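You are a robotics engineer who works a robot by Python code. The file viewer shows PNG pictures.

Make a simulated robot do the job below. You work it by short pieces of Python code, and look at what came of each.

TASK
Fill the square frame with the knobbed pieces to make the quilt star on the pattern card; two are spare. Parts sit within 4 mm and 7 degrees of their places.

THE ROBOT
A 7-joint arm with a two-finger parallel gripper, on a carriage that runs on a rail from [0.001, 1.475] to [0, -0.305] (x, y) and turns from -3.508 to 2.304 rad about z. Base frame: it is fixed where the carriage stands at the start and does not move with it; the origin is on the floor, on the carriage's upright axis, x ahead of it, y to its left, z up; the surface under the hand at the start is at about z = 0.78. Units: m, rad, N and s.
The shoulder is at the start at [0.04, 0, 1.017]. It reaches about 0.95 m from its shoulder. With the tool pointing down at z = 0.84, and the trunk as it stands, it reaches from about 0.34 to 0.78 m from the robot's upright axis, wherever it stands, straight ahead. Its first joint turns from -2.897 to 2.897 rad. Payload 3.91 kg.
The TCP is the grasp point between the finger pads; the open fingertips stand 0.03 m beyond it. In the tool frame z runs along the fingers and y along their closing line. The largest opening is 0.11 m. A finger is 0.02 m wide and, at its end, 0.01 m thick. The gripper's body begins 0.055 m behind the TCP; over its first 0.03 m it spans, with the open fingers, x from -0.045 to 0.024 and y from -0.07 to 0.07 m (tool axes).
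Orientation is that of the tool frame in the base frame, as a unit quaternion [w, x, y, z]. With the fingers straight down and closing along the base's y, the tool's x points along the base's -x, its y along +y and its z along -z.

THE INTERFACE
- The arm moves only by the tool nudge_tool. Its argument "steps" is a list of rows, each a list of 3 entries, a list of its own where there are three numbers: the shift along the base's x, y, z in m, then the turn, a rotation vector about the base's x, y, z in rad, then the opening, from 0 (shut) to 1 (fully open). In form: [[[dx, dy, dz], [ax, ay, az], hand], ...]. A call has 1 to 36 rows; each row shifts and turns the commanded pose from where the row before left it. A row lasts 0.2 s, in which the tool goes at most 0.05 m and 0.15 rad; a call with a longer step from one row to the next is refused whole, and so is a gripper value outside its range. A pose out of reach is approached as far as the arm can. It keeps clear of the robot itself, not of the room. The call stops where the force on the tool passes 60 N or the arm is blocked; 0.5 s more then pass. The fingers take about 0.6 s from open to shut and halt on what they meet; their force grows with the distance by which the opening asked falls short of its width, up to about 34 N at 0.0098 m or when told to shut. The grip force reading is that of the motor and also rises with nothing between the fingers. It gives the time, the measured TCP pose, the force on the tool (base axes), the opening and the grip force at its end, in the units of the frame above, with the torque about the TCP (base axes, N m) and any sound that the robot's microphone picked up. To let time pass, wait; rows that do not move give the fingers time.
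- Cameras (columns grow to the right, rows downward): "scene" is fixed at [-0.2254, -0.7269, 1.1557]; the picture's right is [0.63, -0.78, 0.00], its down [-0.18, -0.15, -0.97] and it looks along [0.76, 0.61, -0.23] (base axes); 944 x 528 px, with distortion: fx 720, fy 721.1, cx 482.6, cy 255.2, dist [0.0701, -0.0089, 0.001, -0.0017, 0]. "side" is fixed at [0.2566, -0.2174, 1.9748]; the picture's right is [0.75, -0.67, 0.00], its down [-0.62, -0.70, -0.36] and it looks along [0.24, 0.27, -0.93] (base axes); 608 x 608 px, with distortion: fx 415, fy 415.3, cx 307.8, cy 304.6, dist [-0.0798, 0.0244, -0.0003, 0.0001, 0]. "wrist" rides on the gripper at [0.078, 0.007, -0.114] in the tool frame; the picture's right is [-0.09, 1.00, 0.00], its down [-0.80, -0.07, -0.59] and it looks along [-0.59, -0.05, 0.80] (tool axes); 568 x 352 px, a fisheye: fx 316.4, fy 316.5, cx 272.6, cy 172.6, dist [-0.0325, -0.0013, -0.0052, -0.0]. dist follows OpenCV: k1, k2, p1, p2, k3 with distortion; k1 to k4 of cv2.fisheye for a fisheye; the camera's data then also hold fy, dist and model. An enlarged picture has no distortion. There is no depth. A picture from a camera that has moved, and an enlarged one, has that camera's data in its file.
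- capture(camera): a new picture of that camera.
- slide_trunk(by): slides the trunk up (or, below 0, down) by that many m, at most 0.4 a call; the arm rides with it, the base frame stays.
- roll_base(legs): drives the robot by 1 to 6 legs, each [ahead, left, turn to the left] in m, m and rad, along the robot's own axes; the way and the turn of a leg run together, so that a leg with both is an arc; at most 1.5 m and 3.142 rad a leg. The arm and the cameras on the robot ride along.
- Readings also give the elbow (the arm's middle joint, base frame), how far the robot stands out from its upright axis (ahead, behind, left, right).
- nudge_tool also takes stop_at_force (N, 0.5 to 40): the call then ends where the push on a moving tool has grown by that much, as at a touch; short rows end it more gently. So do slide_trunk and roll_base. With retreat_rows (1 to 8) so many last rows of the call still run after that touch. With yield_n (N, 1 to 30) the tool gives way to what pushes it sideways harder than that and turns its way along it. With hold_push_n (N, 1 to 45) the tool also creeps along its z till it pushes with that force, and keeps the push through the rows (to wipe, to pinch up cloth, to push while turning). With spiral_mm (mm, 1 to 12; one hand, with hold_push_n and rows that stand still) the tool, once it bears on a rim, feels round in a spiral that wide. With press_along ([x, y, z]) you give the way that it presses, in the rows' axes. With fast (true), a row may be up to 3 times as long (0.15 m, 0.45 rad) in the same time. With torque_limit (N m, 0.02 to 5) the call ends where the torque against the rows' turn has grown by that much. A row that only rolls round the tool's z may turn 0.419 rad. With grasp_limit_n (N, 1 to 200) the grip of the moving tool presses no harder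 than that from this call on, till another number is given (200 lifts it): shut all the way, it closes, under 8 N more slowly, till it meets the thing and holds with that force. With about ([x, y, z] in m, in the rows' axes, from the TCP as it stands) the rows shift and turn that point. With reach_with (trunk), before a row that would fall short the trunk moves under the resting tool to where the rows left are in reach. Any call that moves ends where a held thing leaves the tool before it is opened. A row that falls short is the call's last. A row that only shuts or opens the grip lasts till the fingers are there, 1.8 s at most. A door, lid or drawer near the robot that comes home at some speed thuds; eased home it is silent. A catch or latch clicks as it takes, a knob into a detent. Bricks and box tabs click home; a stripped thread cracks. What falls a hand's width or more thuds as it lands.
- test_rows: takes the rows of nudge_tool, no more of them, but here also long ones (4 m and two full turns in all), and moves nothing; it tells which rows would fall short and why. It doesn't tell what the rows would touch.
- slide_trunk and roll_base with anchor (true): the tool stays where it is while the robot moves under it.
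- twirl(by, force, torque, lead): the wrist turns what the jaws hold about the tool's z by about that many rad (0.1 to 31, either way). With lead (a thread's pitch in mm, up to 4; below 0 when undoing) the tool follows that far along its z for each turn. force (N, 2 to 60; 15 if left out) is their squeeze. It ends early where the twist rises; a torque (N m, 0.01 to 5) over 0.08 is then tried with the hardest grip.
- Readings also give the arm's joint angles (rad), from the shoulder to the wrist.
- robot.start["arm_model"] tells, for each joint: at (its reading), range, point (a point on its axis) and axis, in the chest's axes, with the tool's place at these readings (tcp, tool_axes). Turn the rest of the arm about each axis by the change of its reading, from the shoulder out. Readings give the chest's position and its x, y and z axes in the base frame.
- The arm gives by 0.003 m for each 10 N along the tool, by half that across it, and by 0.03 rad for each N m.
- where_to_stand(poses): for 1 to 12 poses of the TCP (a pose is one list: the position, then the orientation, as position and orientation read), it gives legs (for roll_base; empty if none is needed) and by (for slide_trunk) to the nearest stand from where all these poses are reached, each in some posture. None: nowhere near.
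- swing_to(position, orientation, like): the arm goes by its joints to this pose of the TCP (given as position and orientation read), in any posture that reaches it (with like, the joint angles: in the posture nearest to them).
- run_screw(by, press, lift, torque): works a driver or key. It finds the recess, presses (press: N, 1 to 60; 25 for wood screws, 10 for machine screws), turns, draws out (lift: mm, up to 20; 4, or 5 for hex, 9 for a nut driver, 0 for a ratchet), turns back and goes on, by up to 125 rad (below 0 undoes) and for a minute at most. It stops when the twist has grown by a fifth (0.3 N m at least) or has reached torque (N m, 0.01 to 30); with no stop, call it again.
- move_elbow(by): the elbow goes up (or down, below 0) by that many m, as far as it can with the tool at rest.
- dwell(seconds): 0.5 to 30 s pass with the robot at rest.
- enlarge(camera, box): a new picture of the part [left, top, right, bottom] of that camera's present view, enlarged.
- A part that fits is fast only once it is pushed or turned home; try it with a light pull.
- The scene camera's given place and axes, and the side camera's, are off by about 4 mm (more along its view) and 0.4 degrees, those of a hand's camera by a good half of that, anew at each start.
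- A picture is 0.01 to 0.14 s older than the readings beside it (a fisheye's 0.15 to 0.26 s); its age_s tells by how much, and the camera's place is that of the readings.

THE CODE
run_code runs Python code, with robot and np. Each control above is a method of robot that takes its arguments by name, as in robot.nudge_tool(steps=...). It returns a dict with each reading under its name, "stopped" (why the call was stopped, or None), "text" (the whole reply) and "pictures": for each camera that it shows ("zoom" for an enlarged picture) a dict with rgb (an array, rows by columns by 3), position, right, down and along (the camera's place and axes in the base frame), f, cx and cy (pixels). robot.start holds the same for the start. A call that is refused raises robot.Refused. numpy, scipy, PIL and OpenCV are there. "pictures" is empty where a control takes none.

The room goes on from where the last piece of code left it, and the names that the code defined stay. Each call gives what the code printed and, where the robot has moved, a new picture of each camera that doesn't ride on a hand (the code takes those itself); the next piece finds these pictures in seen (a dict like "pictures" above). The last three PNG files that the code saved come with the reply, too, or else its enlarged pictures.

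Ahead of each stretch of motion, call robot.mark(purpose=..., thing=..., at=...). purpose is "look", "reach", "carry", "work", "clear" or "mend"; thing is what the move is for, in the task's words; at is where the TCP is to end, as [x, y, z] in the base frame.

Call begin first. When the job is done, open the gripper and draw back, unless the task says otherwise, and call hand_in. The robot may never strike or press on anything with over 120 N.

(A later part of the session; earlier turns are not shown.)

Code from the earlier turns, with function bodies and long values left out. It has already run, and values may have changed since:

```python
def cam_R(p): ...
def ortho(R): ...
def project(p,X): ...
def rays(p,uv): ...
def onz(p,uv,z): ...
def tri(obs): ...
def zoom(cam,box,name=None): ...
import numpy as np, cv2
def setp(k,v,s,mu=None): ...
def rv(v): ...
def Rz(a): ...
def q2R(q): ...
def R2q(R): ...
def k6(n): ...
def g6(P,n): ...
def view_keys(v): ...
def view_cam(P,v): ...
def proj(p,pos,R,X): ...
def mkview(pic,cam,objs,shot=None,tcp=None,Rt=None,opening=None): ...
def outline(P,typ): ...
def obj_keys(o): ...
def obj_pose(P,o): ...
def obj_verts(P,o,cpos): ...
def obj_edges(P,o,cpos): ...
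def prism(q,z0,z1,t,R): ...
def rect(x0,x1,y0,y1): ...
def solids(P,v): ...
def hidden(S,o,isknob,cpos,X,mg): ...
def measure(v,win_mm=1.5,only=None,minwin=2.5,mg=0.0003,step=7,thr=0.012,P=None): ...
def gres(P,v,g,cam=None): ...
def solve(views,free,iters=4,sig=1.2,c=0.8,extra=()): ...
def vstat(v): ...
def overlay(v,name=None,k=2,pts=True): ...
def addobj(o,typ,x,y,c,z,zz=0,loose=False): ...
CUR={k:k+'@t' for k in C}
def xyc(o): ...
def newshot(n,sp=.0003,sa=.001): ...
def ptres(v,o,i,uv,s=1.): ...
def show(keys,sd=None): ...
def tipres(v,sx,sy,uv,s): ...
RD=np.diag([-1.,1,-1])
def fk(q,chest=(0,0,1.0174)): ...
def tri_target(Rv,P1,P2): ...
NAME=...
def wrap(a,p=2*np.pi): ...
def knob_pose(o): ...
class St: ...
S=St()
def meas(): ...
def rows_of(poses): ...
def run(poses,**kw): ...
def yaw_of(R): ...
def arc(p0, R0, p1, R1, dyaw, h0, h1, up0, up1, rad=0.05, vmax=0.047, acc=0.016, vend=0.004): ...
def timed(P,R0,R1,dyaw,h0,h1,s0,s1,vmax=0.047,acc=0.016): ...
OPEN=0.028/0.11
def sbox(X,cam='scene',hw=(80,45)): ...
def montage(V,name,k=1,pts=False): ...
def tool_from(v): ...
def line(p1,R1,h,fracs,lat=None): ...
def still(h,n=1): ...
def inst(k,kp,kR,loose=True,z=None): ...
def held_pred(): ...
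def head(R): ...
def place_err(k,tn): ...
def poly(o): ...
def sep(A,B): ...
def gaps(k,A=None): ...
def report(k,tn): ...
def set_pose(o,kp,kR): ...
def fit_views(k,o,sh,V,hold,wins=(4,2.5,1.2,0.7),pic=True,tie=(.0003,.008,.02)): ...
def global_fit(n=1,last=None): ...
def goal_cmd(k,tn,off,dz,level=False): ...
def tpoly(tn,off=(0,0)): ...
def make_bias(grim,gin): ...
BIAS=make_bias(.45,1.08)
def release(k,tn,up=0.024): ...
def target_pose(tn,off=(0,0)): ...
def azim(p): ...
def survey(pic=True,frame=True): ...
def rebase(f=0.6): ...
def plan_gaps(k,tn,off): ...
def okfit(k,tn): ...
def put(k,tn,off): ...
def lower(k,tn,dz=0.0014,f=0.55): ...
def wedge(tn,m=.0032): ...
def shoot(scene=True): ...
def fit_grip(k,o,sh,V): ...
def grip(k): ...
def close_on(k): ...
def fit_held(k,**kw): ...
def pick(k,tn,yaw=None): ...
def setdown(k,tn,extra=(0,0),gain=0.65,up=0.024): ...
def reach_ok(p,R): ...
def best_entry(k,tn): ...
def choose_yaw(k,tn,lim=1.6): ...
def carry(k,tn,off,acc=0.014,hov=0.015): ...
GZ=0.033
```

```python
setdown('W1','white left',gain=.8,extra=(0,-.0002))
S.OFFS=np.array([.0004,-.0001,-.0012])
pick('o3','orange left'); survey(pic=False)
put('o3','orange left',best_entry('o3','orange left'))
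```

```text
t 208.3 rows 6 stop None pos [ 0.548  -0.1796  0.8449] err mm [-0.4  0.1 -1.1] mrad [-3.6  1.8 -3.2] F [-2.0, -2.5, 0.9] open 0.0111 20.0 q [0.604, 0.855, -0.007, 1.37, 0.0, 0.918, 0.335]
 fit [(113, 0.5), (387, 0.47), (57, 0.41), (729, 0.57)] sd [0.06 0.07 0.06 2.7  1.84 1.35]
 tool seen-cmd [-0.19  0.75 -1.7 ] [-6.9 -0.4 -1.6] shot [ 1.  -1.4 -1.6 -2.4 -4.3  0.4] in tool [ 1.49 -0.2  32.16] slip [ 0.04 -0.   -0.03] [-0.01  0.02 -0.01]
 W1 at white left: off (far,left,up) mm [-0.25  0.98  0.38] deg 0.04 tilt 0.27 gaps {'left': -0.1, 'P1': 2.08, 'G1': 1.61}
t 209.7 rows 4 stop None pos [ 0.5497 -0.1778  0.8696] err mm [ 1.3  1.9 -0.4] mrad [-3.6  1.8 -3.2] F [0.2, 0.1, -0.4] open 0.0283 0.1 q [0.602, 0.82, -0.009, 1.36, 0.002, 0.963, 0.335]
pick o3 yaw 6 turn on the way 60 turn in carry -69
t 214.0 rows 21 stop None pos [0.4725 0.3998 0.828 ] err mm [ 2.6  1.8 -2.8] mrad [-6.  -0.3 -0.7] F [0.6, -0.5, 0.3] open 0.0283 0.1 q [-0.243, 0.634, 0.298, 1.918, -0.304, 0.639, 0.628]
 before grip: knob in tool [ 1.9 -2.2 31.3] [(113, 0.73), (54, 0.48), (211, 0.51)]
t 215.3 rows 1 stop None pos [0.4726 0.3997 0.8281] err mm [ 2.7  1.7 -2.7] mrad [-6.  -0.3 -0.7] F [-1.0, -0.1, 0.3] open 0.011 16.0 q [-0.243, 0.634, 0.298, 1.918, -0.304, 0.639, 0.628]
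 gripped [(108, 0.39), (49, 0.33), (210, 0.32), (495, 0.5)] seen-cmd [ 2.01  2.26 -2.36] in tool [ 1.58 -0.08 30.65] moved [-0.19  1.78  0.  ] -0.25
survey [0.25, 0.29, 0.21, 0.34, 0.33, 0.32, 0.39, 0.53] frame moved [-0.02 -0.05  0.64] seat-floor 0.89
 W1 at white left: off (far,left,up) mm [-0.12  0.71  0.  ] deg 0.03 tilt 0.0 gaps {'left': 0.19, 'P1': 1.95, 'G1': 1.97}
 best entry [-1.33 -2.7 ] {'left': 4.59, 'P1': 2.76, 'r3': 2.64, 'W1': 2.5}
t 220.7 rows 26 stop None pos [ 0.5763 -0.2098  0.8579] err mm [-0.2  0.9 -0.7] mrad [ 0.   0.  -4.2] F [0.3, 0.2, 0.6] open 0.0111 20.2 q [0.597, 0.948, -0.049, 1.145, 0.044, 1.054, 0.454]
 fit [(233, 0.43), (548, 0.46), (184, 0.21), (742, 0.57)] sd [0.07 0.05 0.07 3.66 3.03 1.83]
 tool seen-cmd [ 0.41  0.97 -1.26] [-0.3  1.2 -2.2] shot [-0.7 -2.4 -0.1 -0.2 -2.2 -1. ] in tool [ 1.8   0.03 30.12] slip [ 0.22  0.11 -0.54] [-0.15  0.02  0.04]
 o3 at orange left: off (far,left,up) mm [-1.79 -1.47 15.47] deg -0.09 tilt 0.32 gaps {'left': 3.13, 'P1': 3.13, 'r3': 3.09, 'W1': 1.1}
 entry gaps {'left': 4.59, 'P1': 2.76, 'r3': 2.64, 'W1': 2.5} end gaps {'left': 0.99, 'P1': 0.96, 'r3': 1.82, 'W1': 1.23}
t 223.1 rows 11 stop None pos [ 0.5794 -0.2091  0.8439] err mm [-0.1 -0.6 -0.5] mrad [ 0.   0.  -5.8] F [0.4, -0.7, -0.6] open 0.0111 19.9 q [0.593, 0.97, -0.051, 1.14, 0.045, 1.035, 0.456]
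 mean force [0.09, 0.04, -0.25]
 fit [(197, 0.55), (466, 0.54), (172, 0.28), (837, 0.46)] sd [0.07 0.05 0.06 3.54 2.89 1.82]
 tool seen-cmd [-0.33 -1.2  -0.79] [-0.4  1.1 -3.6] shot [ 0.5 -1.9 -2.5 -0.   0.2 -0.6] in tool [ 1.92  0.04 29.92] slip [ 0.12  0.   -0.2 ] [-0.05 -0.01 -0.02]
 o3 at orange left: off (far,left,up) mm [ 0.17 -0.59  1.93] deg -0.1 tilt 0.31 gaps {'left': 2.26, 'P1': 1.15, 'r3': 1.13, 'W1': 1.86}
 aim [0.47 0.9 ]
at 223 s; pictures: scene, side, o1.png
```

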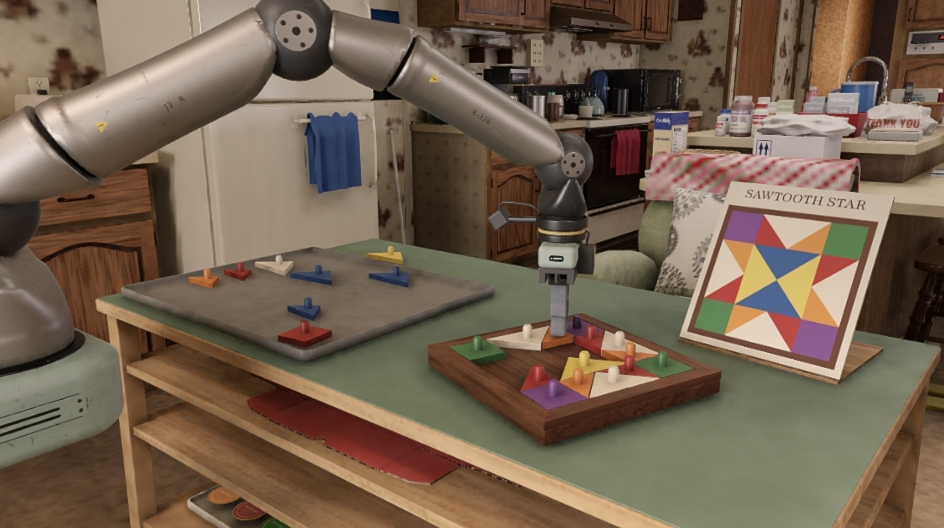

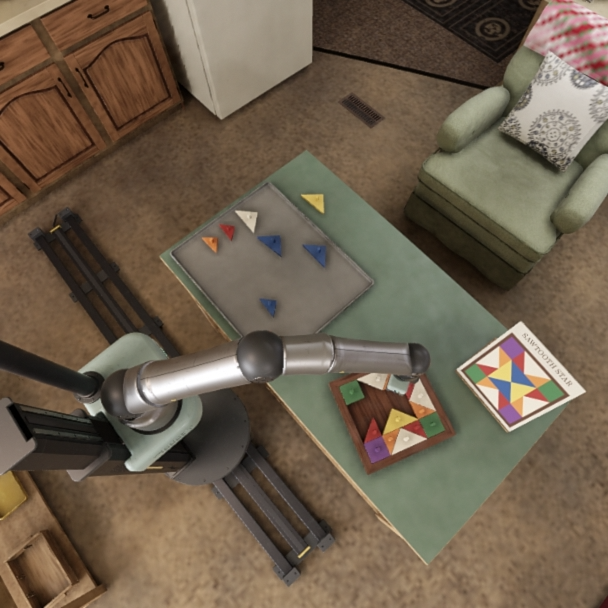

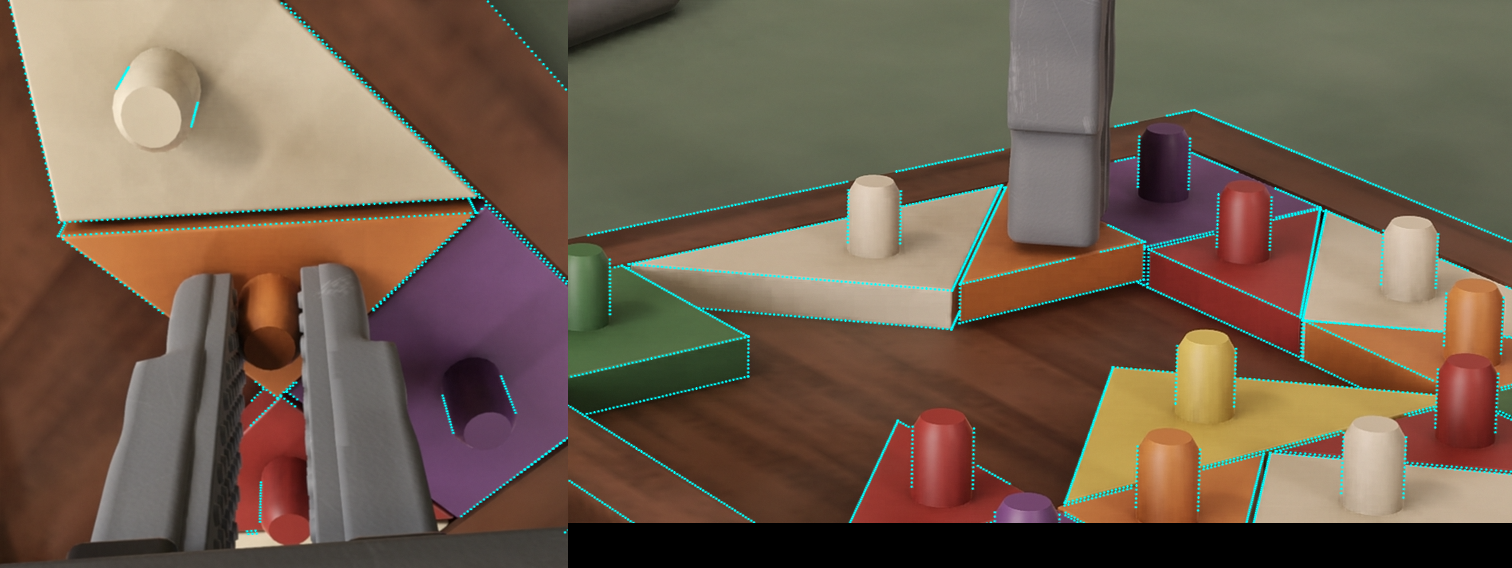

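```python
S.POFF=np.array([.0014,.0009,-.0009])
def pick(k,tn,yaw=None):
    y,dy,d=choose_yaw(k,tn)
    if yaw is not None: dy+=yaw-y; y=yaw
    S.d=d; kp,kR=knob_pose(CUR[k]); g=kp+[0,0,GZ]; R1=Rz(y)@RD; gc=g-S.POFF
    print('pick',k,'yaw',round(np.degrees(y)),'turn on the way',round(np.degrees(dy)),'turn in carry',round(np.degrees(d)))
    poses=arc(S.cp,S.cR,gc+[0,0,.004],R1,dy,OPEN,OPEN,0.005,0.032,rad=0.035,acc=0.014)[:-1]
    z=poses[-1][0][2]-gc[2]; poses+=[(gc+[0,0,z*f],R1,OPEN) for f in (.4,.1,0,0)]
    tx=robot.test_rows(steps=rows_of(poses))['text']; assert tx.startswith('every row'),tx
    robot.mark(purpose='reach',thing=NAME[k[0]],at=[float(x) for x in g])
    r=run(poses); assert not r['stopped']
    grip(k)
setdown('o3','orange left',gain=.7)
S.OFFS=np.array([.0001,-.0004,-.0012])
pick('B2','blue far'); survey()
carry('B2','blue far',best_entry('B2','blue far'),hov=.0135)
```

```text
t 224.4 rows 6 stop None pos [ 0.5807 -0.2069  0.8425] err mm [ 0.7  0.7 -0.3] mrad [-1.7  1.  -5.8] F [-1.2, -0.8, -0.2] open 0.0111 19.8 q [0.59, 0.967, -0.051, 1.148, 0.045, 1.028, 0.461]
 fit [(173, 0.38), (451, 0.53), (159, 0.37), (827, 0.47)] sd [0.08 0.05 0.07 3.78 2.99 2.1 ]
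 tool seen-cmd [-0.86  0.23 -0.47] [-4.4  0.1 -4.4] shot [ 0.2 -1.6 -0.8 -1.3 -2.2 -0. ] in tool [ 2.08  0.02 29.7 ] slip [ 0.16 -0.02 -0.22] [ 0.08  0.11 -0.04]
 o3 at orange left: off (far,left,up) mm [-0.65  1.61  0.83] deg -0.19 tilt 0.43 gaps {'left': 0.08, 'P1': 1.92, 'r3': 2.47, 'W1': -0.34}
Traceback (most recent call last):
  File "code43", line 14, in <module>
    setdown('o3','orange left',gain=.7)
    ~~~~~~~^^^^^^^^^^^^^^^^^^^^^^^^^^^^
  File "code35", line 12, in setdown
    e=place_err(k,tn)[0]; assert e[2]<.0015 and np.abs(e[:2]-BIAS[tn]).max()<.0011
                                 ^^^^^^^^^^^^^^^^^^^^^^^^^^^^^^^^^^^^^^^^^^^^^^^^^
AssertionError
at 224 s; pictures: scene, side, 561_zoom.png, 562_zoom.png, 563_zoom.png
```

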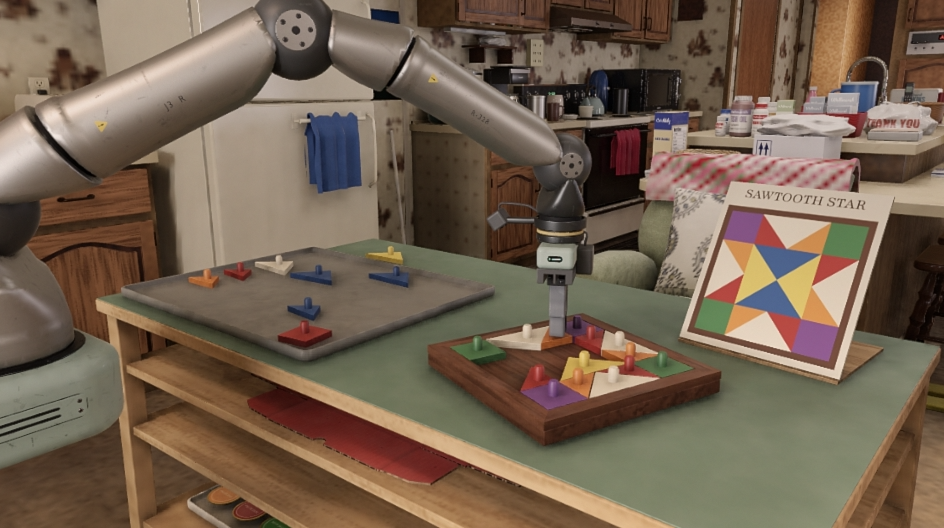

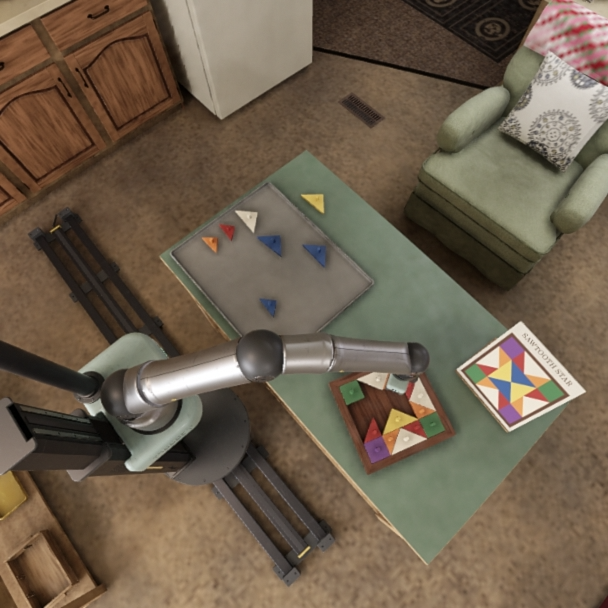

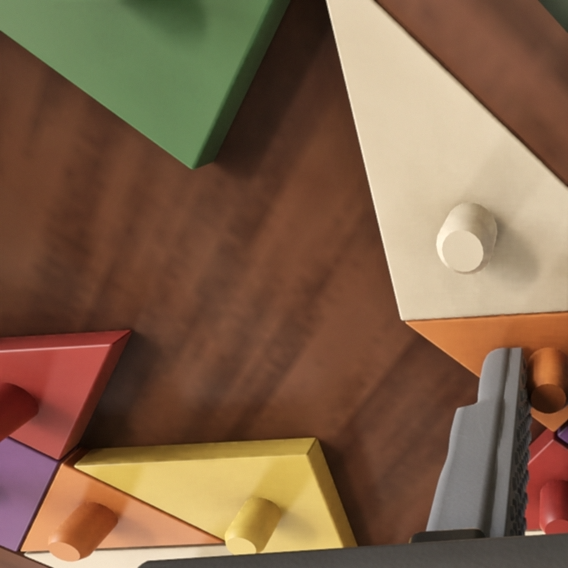

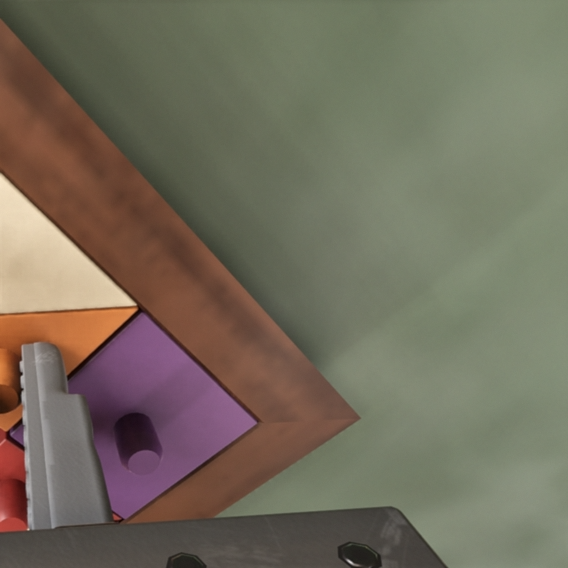

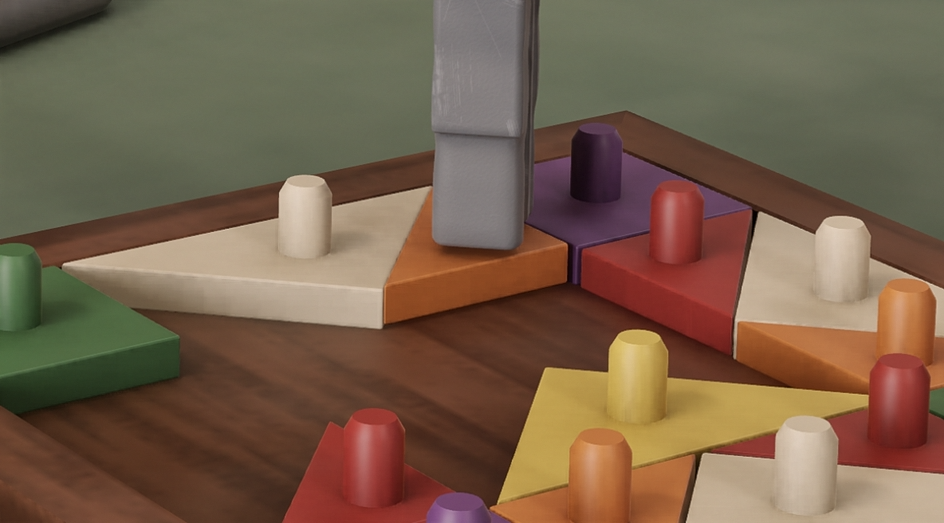

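```python
release('o3','orange left')
S.OFFS=np.array([.0001,-.0004,-.0012])
pick('B2','blue far'); survey()
carry('B2','blue far',best_entry('B2','blue far'),hov=.0135)
```

```text
t 226.0 rows 4 stop None pos [ 0.5792 -0.2056  0.866 ] err mm [-0.8  2.  -0.8] mrad [-3.4  2.1 -5.8] F [0.4, 0.0, -0.6] open 0.0279 0.1 q [0.588, 0.937, -0.054, 1.14, 0.045, 1.066, 0.461]
pick B2 yaw -98 turn on the way -35 turn in carry 161
t 230.2 rows 18 stop None pos [0.7024 0.2373 0.8311] err mm [ 1.5  0.9 -0.6] mrad [-1.3  1.5 -0.5] F [0.1, 0.6, -0.1] open 0.0279 0.0 q [-0.175, 0.997, -0.159, 1.133, 0.155, 1.026, 1.716]
 before grip: knob in tool [ 0.4  1.5 33.6] [(110, 0.9), (111, 1.5), (47, 0.36)]
t 231.5 rows 1 stop None pos [0.7024 0.2373 0.8309] err mm [ 1.5  0.9 -0.8] mrad [-1.3  1.5 -0.5] F [-0.2, 0.4, 0.5] open 0.0112 15.9 q [-0.175, 0.997, -0.159, 1.133, 0.155, 1.026, 1.716]
 gripped [(94, 0.56), (107, 0.59), (38, 0.4), (195, 0.71)] seen-cmd [ 1.29 -0.59  0.41] in tool [ 0.69  0.22 34.31] moved [ 0.25 -0.99  0.  ] -0.02
survey [0.31, 0.32, 0.28, 0.35, 0.33, 0.32, 0.4, 0.54] frame moved [-0.02 -0.05  0.66] seat-floor 0.88
 W1 at white left: off (far,left,up) mm [-0.46  0.83  0.  ] deg 0.03 tilt 0.0 gaps {'left': 0.06, 'P1': 2.33, 'G1': 1.62, 'o3': 0.02}
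 o3 at orange left: off (far,left,up) mm [-0.57  1.73  0.  ] deg -0.11 tilt 0.0 gaps {'left': -0.06, 'P1': 1.92, 'r3': 2.66, 'W1': 0.02}
 best entry [0.02 2.  ] {'G2': 3.88, 'r4': 4.53, 'o2': 1.62, 'Y1': 1.31, 'P1': 1.44, 'W3': 1.57, 'r3': 1.27, 'o3': 1.38}
t 238.3 rows 33 stop None pos [ 0.5502 -0.2696  0.8599] err mm [ 1.1 -0.4 -0.9] mrad [-3.4 -2.1 -1.5] F [0.0, 0.4, -0.6] open 0.0112 19.8 q [0.918, 1.025, 0.415, 1.051, -0.391, 1.133, -1.627]
 fit [(312, 0.71), (462, 0.45), (510, 0.43), (850, 0.47)] sd [0.06 0.07 0.1  2.64 3.7  1.7 ]
 tool seen-cmd [ 0.4  -0.44 -1.26] [-0.5 -1.6 -2.4] shot [-0.8  1.  -0.7  0.9  1.1 -1.8] in tool [ 0.79  0.14 33.77] slip [ 0.11 -0.09 -0.54] [0.59 0.27 0.1 ]
 B2 at blue far: off (far,left,up) mm [ 0.45  1.96 13.98] deg -0.04 tilt 0.95 gaps {'G2': 3.51, 'r4': 4.16, 'o2': 0.97, 'Y1': 1.55, 'P1': 0.71, 'W3': 0.88, 'r3': 0.54, 'o3': 1.72}
at 238 s; pictures: scene, side, o2.png, o1.png
```

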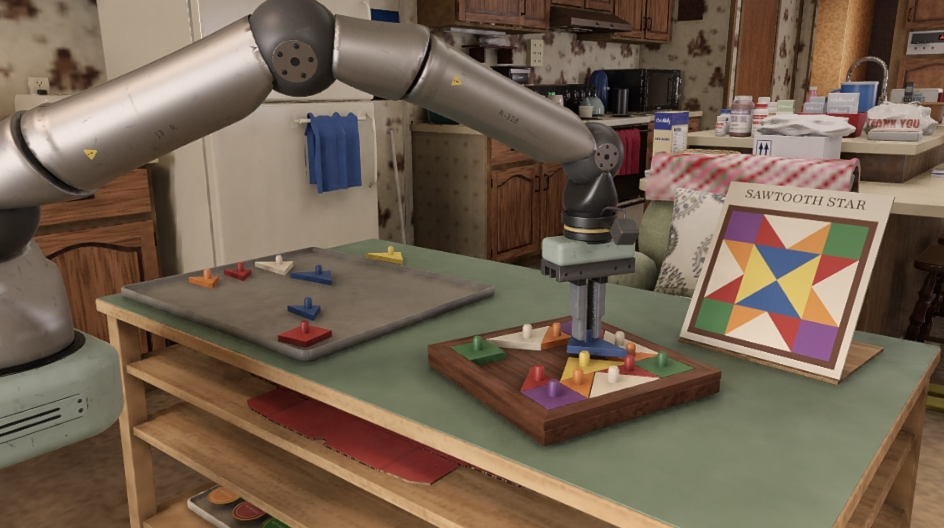

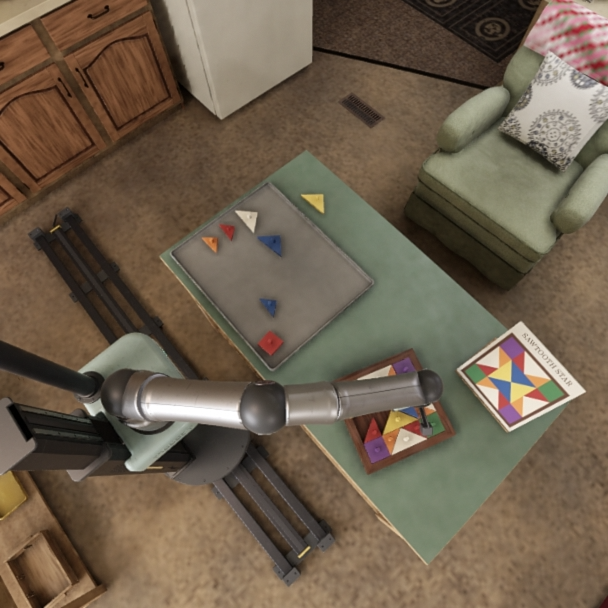

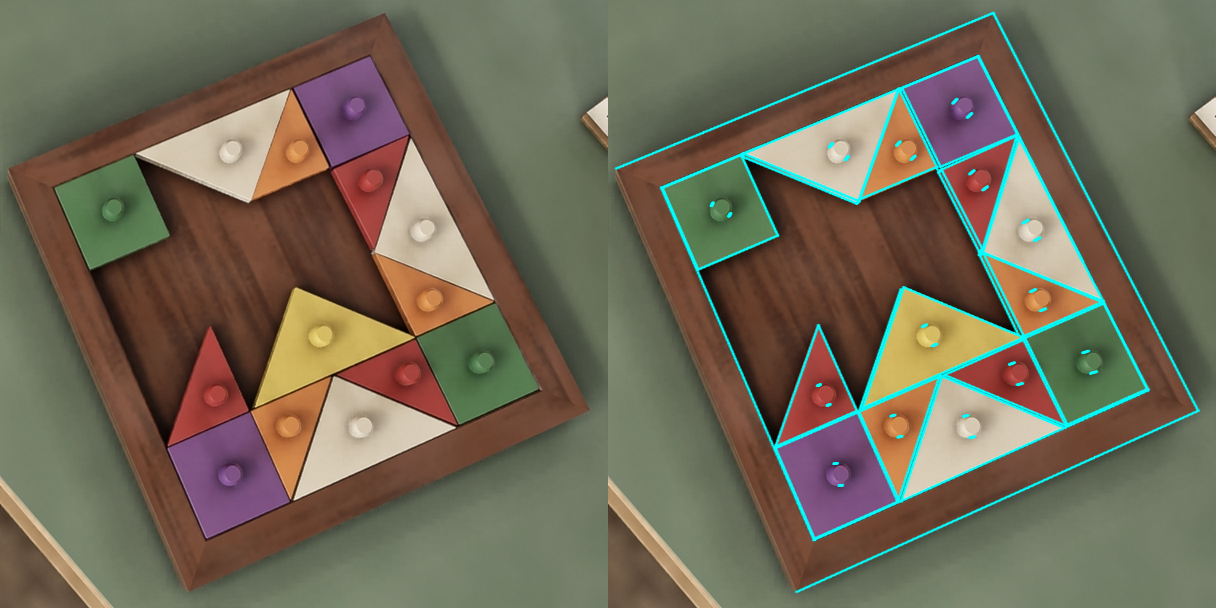

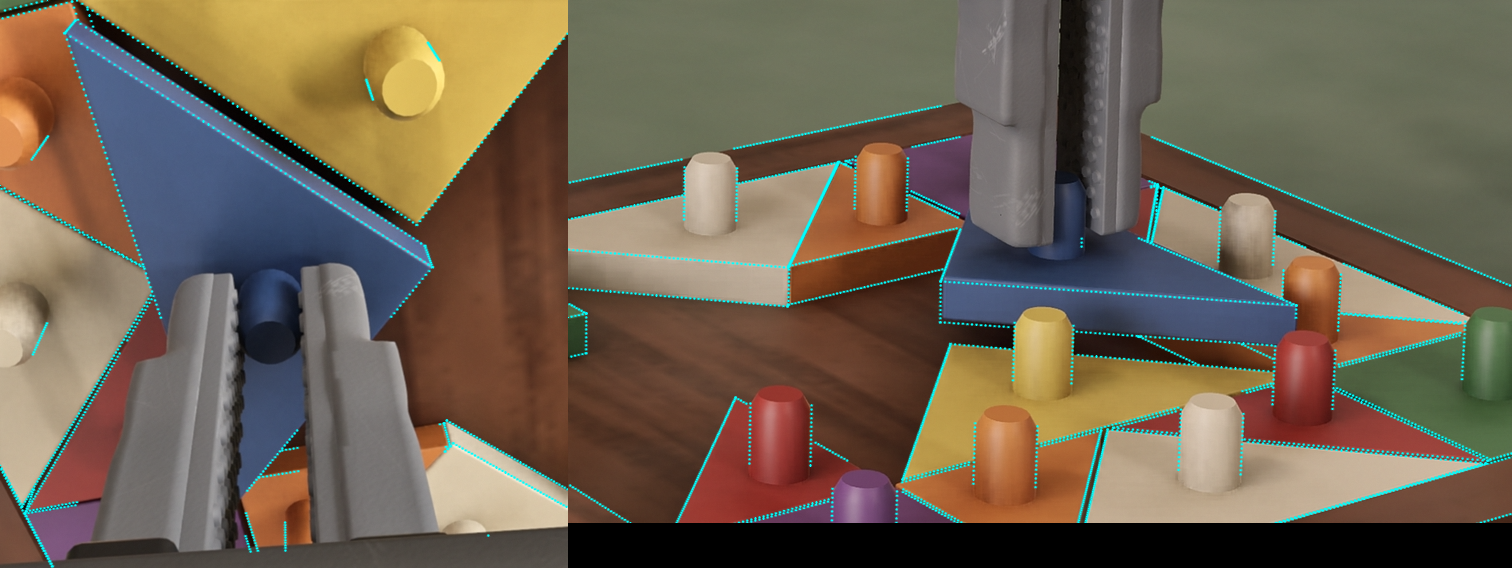

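```python
BIAS['blue far']=np.array([.0007,.0006]); S.off=np.array([-.0001,.002])-BIAS['blue far']
lower('B2','blue far',f=0.5,dz=.001)
```

```text
entry gaps {'G2': 3.88, 'r4': 4.53, 'o2': 1.74, 'Y1': 1.22, 'P1': 1.57, 'W3': 1.69, 'r3': 1.39, 'o3': 1.37} end gaps {'G2': 2.48, 'r4': 3.13, 'o2': 0.94, 'Y1': 0.8, 'P1': 1.93, 'W3': 0.89, 'r3': 0.59, 'o3': 2.85}
t 240.7 rows 11 stop None pos [ 0.5492 -0.2698  0.848 ] err mm [0.2 0.8 0.2] mrad [-3.4 -2.1 -2.2] F [0.4, -0.5, -0.4] open 0.0112 19.9 q [0.918, 1.04, 0.41, 1.056, -0.394, 1.112, -1.627]
 mean force [-0.29, 0.1, -0.01]
 fit [(285, 1.22), (463, 0.46), (442, 0.54), (970, 0.43)] sd [0.07 0.08 0.09 2.73 3.67 1.76]
 tool seen-cmd [-0.09  0.41 -0.65] [-0.2 -2.  -3.2] shot [ 0.3  1.4 -1.3  2.8  0.8 -2.5] in tool [ 0.79  0.06 33.52] slip [-0.   -0.08 -0.25] [-0.11  0.29 -0.08]
 B2 at blue far: off (far,left,up) mm [0.19 1.27 1.83] deg -0.13 tilt 1.03 gaps {'G2': 2.79, 'r4': 3.44, 'o2': 1.31, 'Y1': 0.87, 'P1': 1.0, 'W3': 1.14, 'r3': 0.71, 'o3': 2.11}
 aim [0.7 0.6]
at 241 s; pictures: scene, side, o1.png
```

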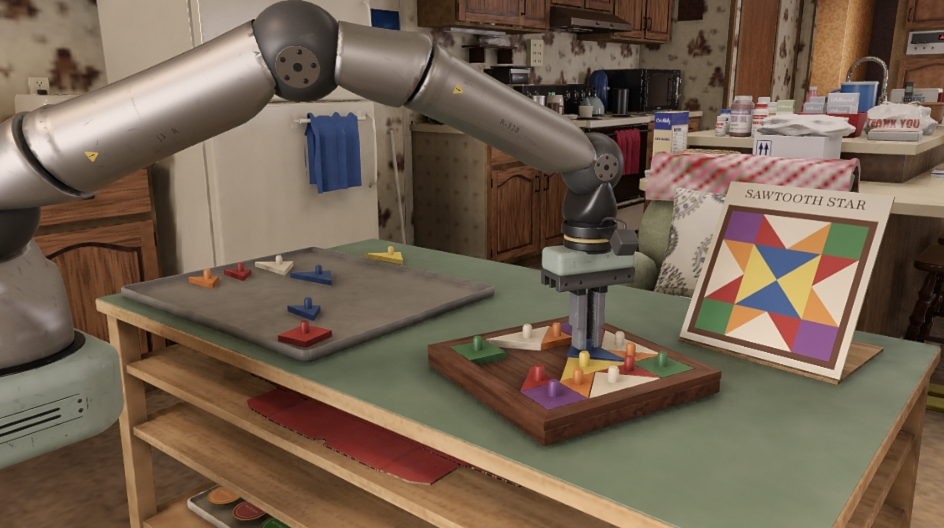

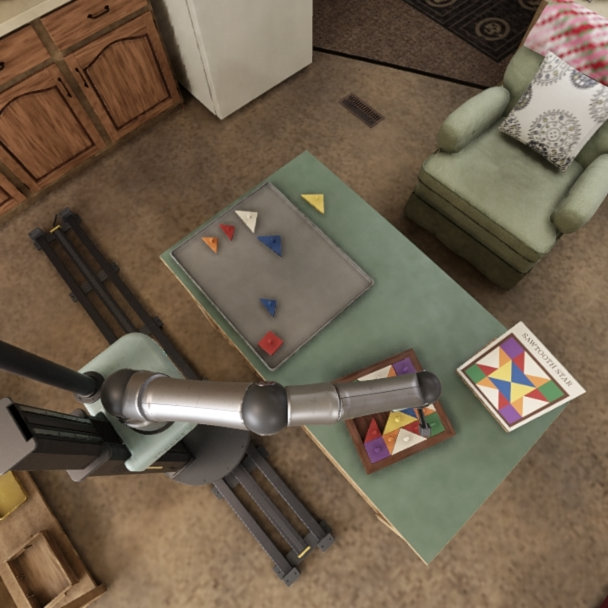

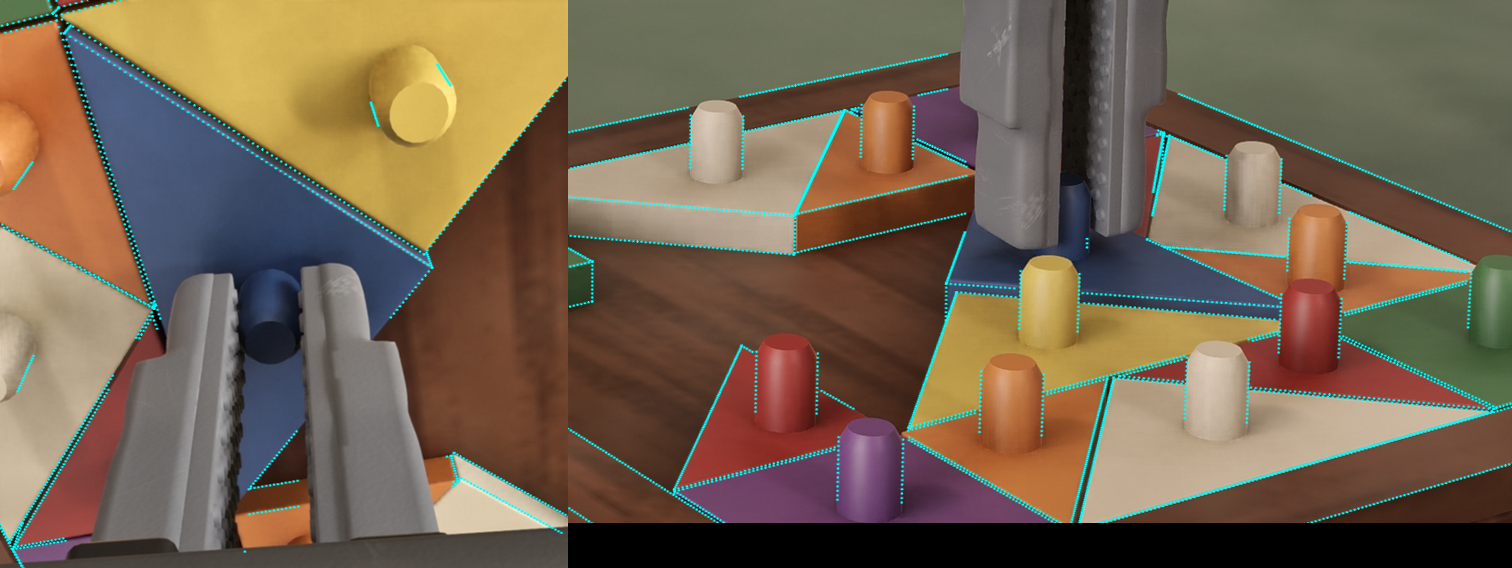

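```python
def setdown(k,tn,extra=(0,0),gain=0.55,up=0.024):
    e,a,tl=place_err(k,tn); assert e[2]<.0035 and tl<2,(e,tl)
    d=BIAS[tn]-e[:2]; assert np.abs(d).max()<.0025,d
    big=np.linalg.norm(d)>.0007 or abs(a)>np.radians(.7)
    if big or e[2]>.0009:
        p1,R1=goal_cmd(k,tn,e[:2]+(d*gain if big else 0)+np.array(extra),0.0002)
        if abs(a)<np.radians(.5): R1=S.cR
        poses=line(p1,R1,0,[.15,.4,.75,1],[.5,.9,1,1]) if big else line(p1,R1,0,[.5,1])
        run(poses+[poses[-1]]*2)
        fit_held(k,wins=(2.5,1.2,.7),pic=False); report(k,tn)
    e=place_err(k,tn)[0]; assert e[2]<.0015 and np.abs(e[:2]-BIAS[tn]).max()<.0014
    release(k,tn,up)
setdown('B2','blue far')
S.OFFS=np.array([.0001,-.0002,-.001]); S.POFF=np.array([.0013,.0006,-.0006])
pick('r1','red left'); survey(pic=False)
put('r1','red left',best_entry('r1','red left'))
```

```text
t 242.0 rows 6 stop None pos [ 0.5484 -0.2709  0.8461] err mm [-0.8  0.2 -0. ] mrad [-3.4 -2.1 -2.2] F [-0.6, -0.1, -0.3] open 0.0112 20.6 q [0.918, 1.042, 0.41, 1.058, -0.394, 1.108, -1.627]
 fit [(255, 0.81), (441, 0.36), (426, 0.5), (992, 0.49)] sd [0.08 0.08 0.09 2.79 3.85 1.84]
 tool seen-cmd [-1.01  0.3  -1.12] [-0.5 -2.4 -3.5] shot [-1.5  0.6 -1.4  2.1  0.8 -0.5] in tool [ 0.9   0.1  33.36] slip [ 0.11  0.04 -0.15] [-0.02  0.36 -0.04]
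 B2 at blue far: off (far,left,up) mm [-0.4   0.38 -0.12] deg -0.17 tilt 1.33 gaps {'G2': 2.16, 'r4': 2.54, 'o2': 1.92, 'Y1': -0.21, 'P1': 1.9, 'W3': 1.73, 'r3': 1.26, 'o3': 2.74}
t 243.6 rows 4 stop None pos [ 0.5491 -0.2719  0.8695] err mm [-0.1 -0.8 -0.6] mrad [-3.4 -2.1 -2.2] F [0.1, -0.3, 0.1] open 0.0282 0.0 q [0.92, 1.014, 0.415, 1.042, -0.386, 1.15, -1.635]
pick r1 yaw 64 turn on the way 0 turn in carry -149
t 248.6 rows 25 stop None pos [0.537  0.4951 0.83  ] err mm [-0.3 -0.2 -1.4] mrad [-5.1 -3.2 -4.3] F [0.3, 0.6, 0.3] open 0.0282 0.1 q [-0.278, 0.86, 0.452, 1.506, -0.452, 0.881, -0.229]
 before grip: knob in tool [ 0.  -0.4 32.6] [(122, 0.63), (159, 0.37), (159, 0.45)]
t 249.9 rows 1 stop None pos [0.537  0.4951 0.83  ] err mm [-0.3 -0.2 -1.4] mrad [-5.1 -3.2 -4.3] F [0.8, -0.3, -0.5] open 0.0112 16.1 q [-0.278, 0.86, 0.452, 1.506, -0.452, 0.881, -0.229]
 gripped [(118, 0.44), (174, 0.29), (146, 0.28), (424, 0.61)] seen-cmd [ 0.55  1.8  -1.23] in tool [-0.51 -0.29 32.37] moved [-0.2   1.39  0.  ] -0.15
survey [0.29, 0.33, 0.3, 0.38, 0.32, 0.28, 0.41, 0.53] frame moved [-0.02 -0.05  0.66] seat-floor 0.89
 o4 at orange right: off (far,left,up) mm [-0.16 -0.02  0.  ] deg -0.07 tilt 0.0 gaps {'right': 1.64, 'P2': 1.36, 'W4': 1.44, 'r4': 2.51, 'r2': 1.37, 'Y1': -0.22}
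 Y1 at yellow right: off (far,left,up) mm [ 1.45 -0.9   0.  ] deg 0.02 tilt 0.0 gaps {'G2': 0.77, 'P2': 3.39, 'W4': 0.93, 'r4': 0.6, 'o4': -0.22, 'o2': 1.17, 'r2': 3.4, 'B2': 0.33}
 B2 at blue far: off (far,left,up) mm [-0.27 -0.01  0.  ] deg 0.06 tilt 0.0 gaps {'G2': 1.79, 'r4': 2.16, 'o2': 1.58, 'Y1': 0.33, 'P1': 2.19, 'W3': 1.59, 'r3': 1.29, 'o3': 3.09}
 best entry [ 0.93 -2.7 ] {'left': 4.59, 'G1': 2.47, 'W1': 2.43, 'o3': 3.64}
t 256.5 rows 32 stop None pos [ 0.5041 -0.1821  0.8591] err mm [-1.1  1.1 -1.1] mrad [ 0.   0.  -2.2] F [-0.6, 0.1, -0.8] open 0.0111 20.0 q [0.539, 0.763, -0.178, 1.518, 0.161, 0.874, 0.719]
 fit [(252, 1.02), (260, 0.45), (367, 0.41), (695, 0.6)] sd [0.11 0.12 0.07 3.18 3.32 5.15]
 tool seen-cmd [-1.01 -0.09 -1.55] [-3.4 -1.4  0.2] shot [ 0.  -2.9 -1.  -3.8 -1.7  1.7] in tool [-0.32  0.11 31.97] slip [ 0.19  0.4  -0.4 ] [ 0.45  0.55 -0.34]
 r1 at red left: off (far,left,up) mm [ 0.22 -2.72 14.85] deg -0.32 tilt 1.12 gaps {'left': 4.27, 'G1': 1.65, 'W1': 2.58, 'o3': 4.21}
 entry gaps {'left': 4.59, 'G1': 2.47, 'W1': 2.43, 'o3': 3.64} end gaps {'left': 0.99, 'G1': 1.07, 'W1': 0.88, 'o3': 2.08}
t 259.2 rows 11 stop None pos [ 0.5045 -0.1797  0.8442] err mm [-0.5 -0.2 -2. ] mrad [5.5 3.1 0.6] F [0.3, -0.6, -0.1] open 0.0111 19.9 q [0.539, 0.782, -0.173, 1.527, 0.164, 0.852, 0.712]
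 mean force [0.88, -2.05, 1.02]
 fit [(207, 0.74), (211, 0.86), (292, 0.49), (770, 0.51)] sd [0.11 0.12 0.07 2.99 3.65 4.76]
 tool seen-cmd [-1.   -0.1  -1.16] [-2.1 -1.1 -7.7] shot [-0.2 -2.3  0.7 -6.6 -3.7 -9.1] in tool [-0.4  -0.04 32.49] slip [-0.08 -0.14  0.52] [-0.43 -0.29 -0.05]
 r1 at red left: off (far,left,up) mm [-1.33  0.61  0.79] deg -0.5 tilt 0.56 gaps {'left': 0.89, 'G1': 0.03, 'W1': 1.21, 'o3': 3.09}
 aim [-0.47  0.9 ]
at 259 s; pictures: scene, side, o1.png
```

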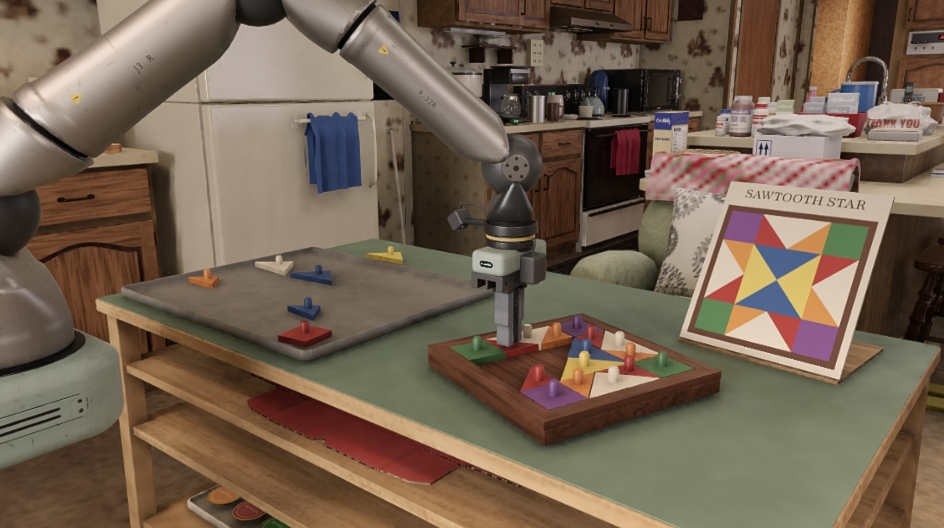

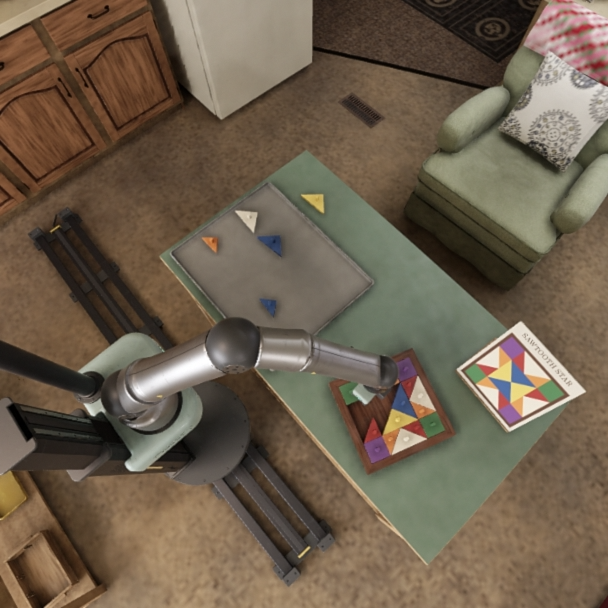

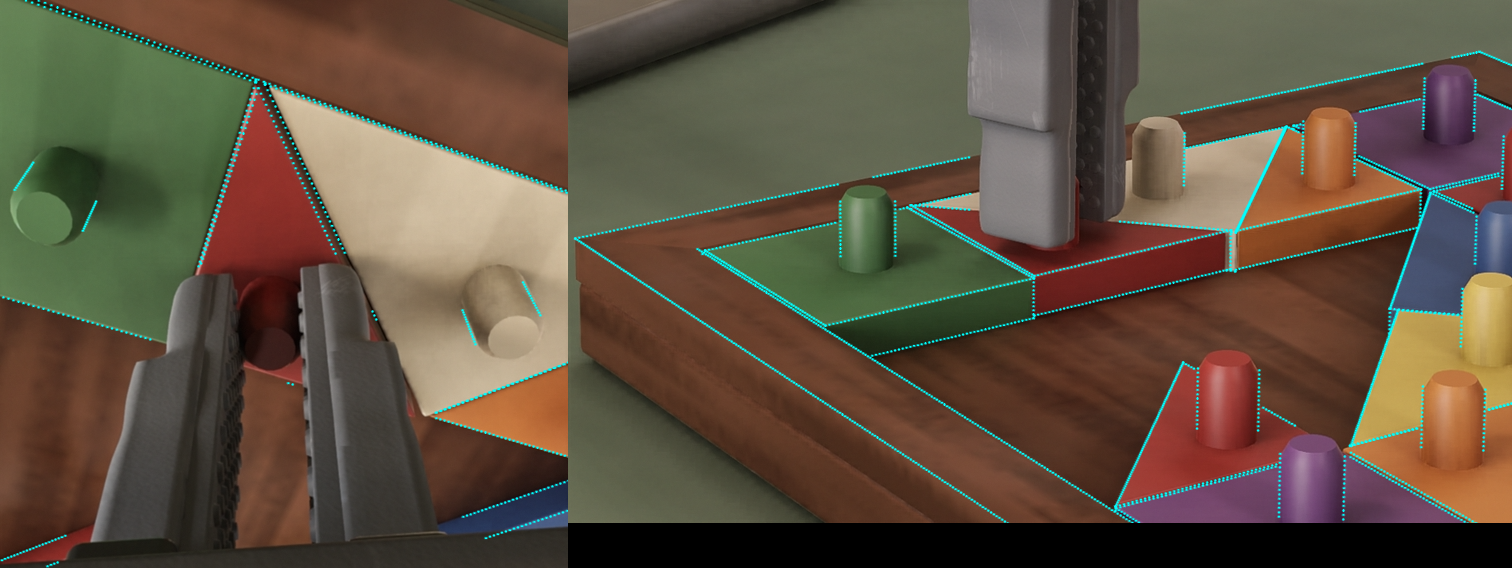

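```python
release('r1','red left')
S.OFFS=np.array([0,-.0002,-.0012]); S.POFF=np.array([.001,.0009,-.0007])
BIAS['white near']=np.array([-.0007,-.0001])
pick('W2','white near'); survey()
carry('W2','white near',best_entry('W2','white near'),hov=.0135)
```

```text
t 260.7 rows 4 stop None pos [ 0.5036 -0.1771  0.8692] err mm [-1.4  2.4 -1. ] mrad [4.2 1.6 0.6] F [0.3, 0.4, -0.1] open 0.0284 0.0 q [0.531, 0.744, -0.18, 1.52, 0.159, 0.897, 0.719]
pick W2 yaw -24 turn on the way 61 turn in carry -16
t 265.5 rows 23 stop None pos [0.6179 0.4881 0.8299] err mm [ 0.2  3.2 -1.6] mrad [-3.1  4.7 -6.5] F [0.7, -0.6, 0.9] open 0.0284 0.1 q [-0.426, 0.974, 0.126, 1.18, -0.124, 0.998, 0.99]
 before grip: knob in tool [-1.4 -1.3 33.4] [(101, 0.32), (150, 0.44), (45, 0.12)]
t 266.4 rows 1 stop None pos [0.6175 0.4872 0.8289] err mm [-0.2  2.3 -2.6] mrad [-5.   5.2  1.7] F [0.7, 0.4, 0.9] open 0.0116 18.2 q [-0.424, 0.974, 0.127, 1.18, -0.124, 1.0, 0.984]
 gripped [(95, 0.28), (144, 0.25), (44, 0.09), (326, 0.55)] seen-cmd [ 0.36  2.95 -1.18] in tool [-1.79  0.02 32.51] moved [0.83 1.27 0.  ] -0.09
survey [0.28, 0.32, 0.29, 0.38, 0.32, 0.28, 0.4, 0.53] frame moved [-0.02 -0.05  0.68] seat-floor 0.9
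 G1 at green NL: off (far,left,up) mm [-0.94  0.78  0.  ] deg 0.09 tilt 0.0 gaps {'near': 0.2, 'left': 0.35, 'W1': 1.82, 'r1': 0.05}
 r1 at red left: off (far,left,up) mm [-1.75  1.3   0.  ] deg 0.18 tilt 0.0 gaps {'left': 0.39, 'G1': 0.05, 'W1': 1.21, 'o3': 2.42}
 best entry [0.1 0.9] {'near': 1.29, 'P2': 3.16, 'r2': 1.5, 'G1': 1.54}
t 272.3 rows 29 stop None pos [ 0.4339 -0.2268  0.8568] err mm [-0.7  2.8 -2.2] mrad [-2.4  5.1 -1.9] F [0.0, -0.2, 1.2] open 0.0116 17.0 q [0.775, 0.71, -0.03, 1.614, 0.021, 0.82, -0.112]
 fit [(211, 0.33), (203, 0.31), (349, 0.23), (847, 0.52)] sd [0.07 0.07 0.06 1.88 2.59 1.43]
 tool seen-cmd [-0.37  2.28 -1.81] [-1.3  3.1 -0.9] shot [ 0.2 -1.1 -1.4 -1.2 -1.4 -1.4] in tool [-1.51  0.04 31.97] slip [ 0.28  0.02 -0.54] [0.23 0.01 0.09]
 W2 at white near: off (far,left,up) mm [-1.43  3.15 13.43] deg 0.04 tilt 0.29 gaps {'near': -0.54, 'r2': 4.11, 'G1': -0.14}
at 272 s; pictures: scene, side, o2.png, o1.png
```

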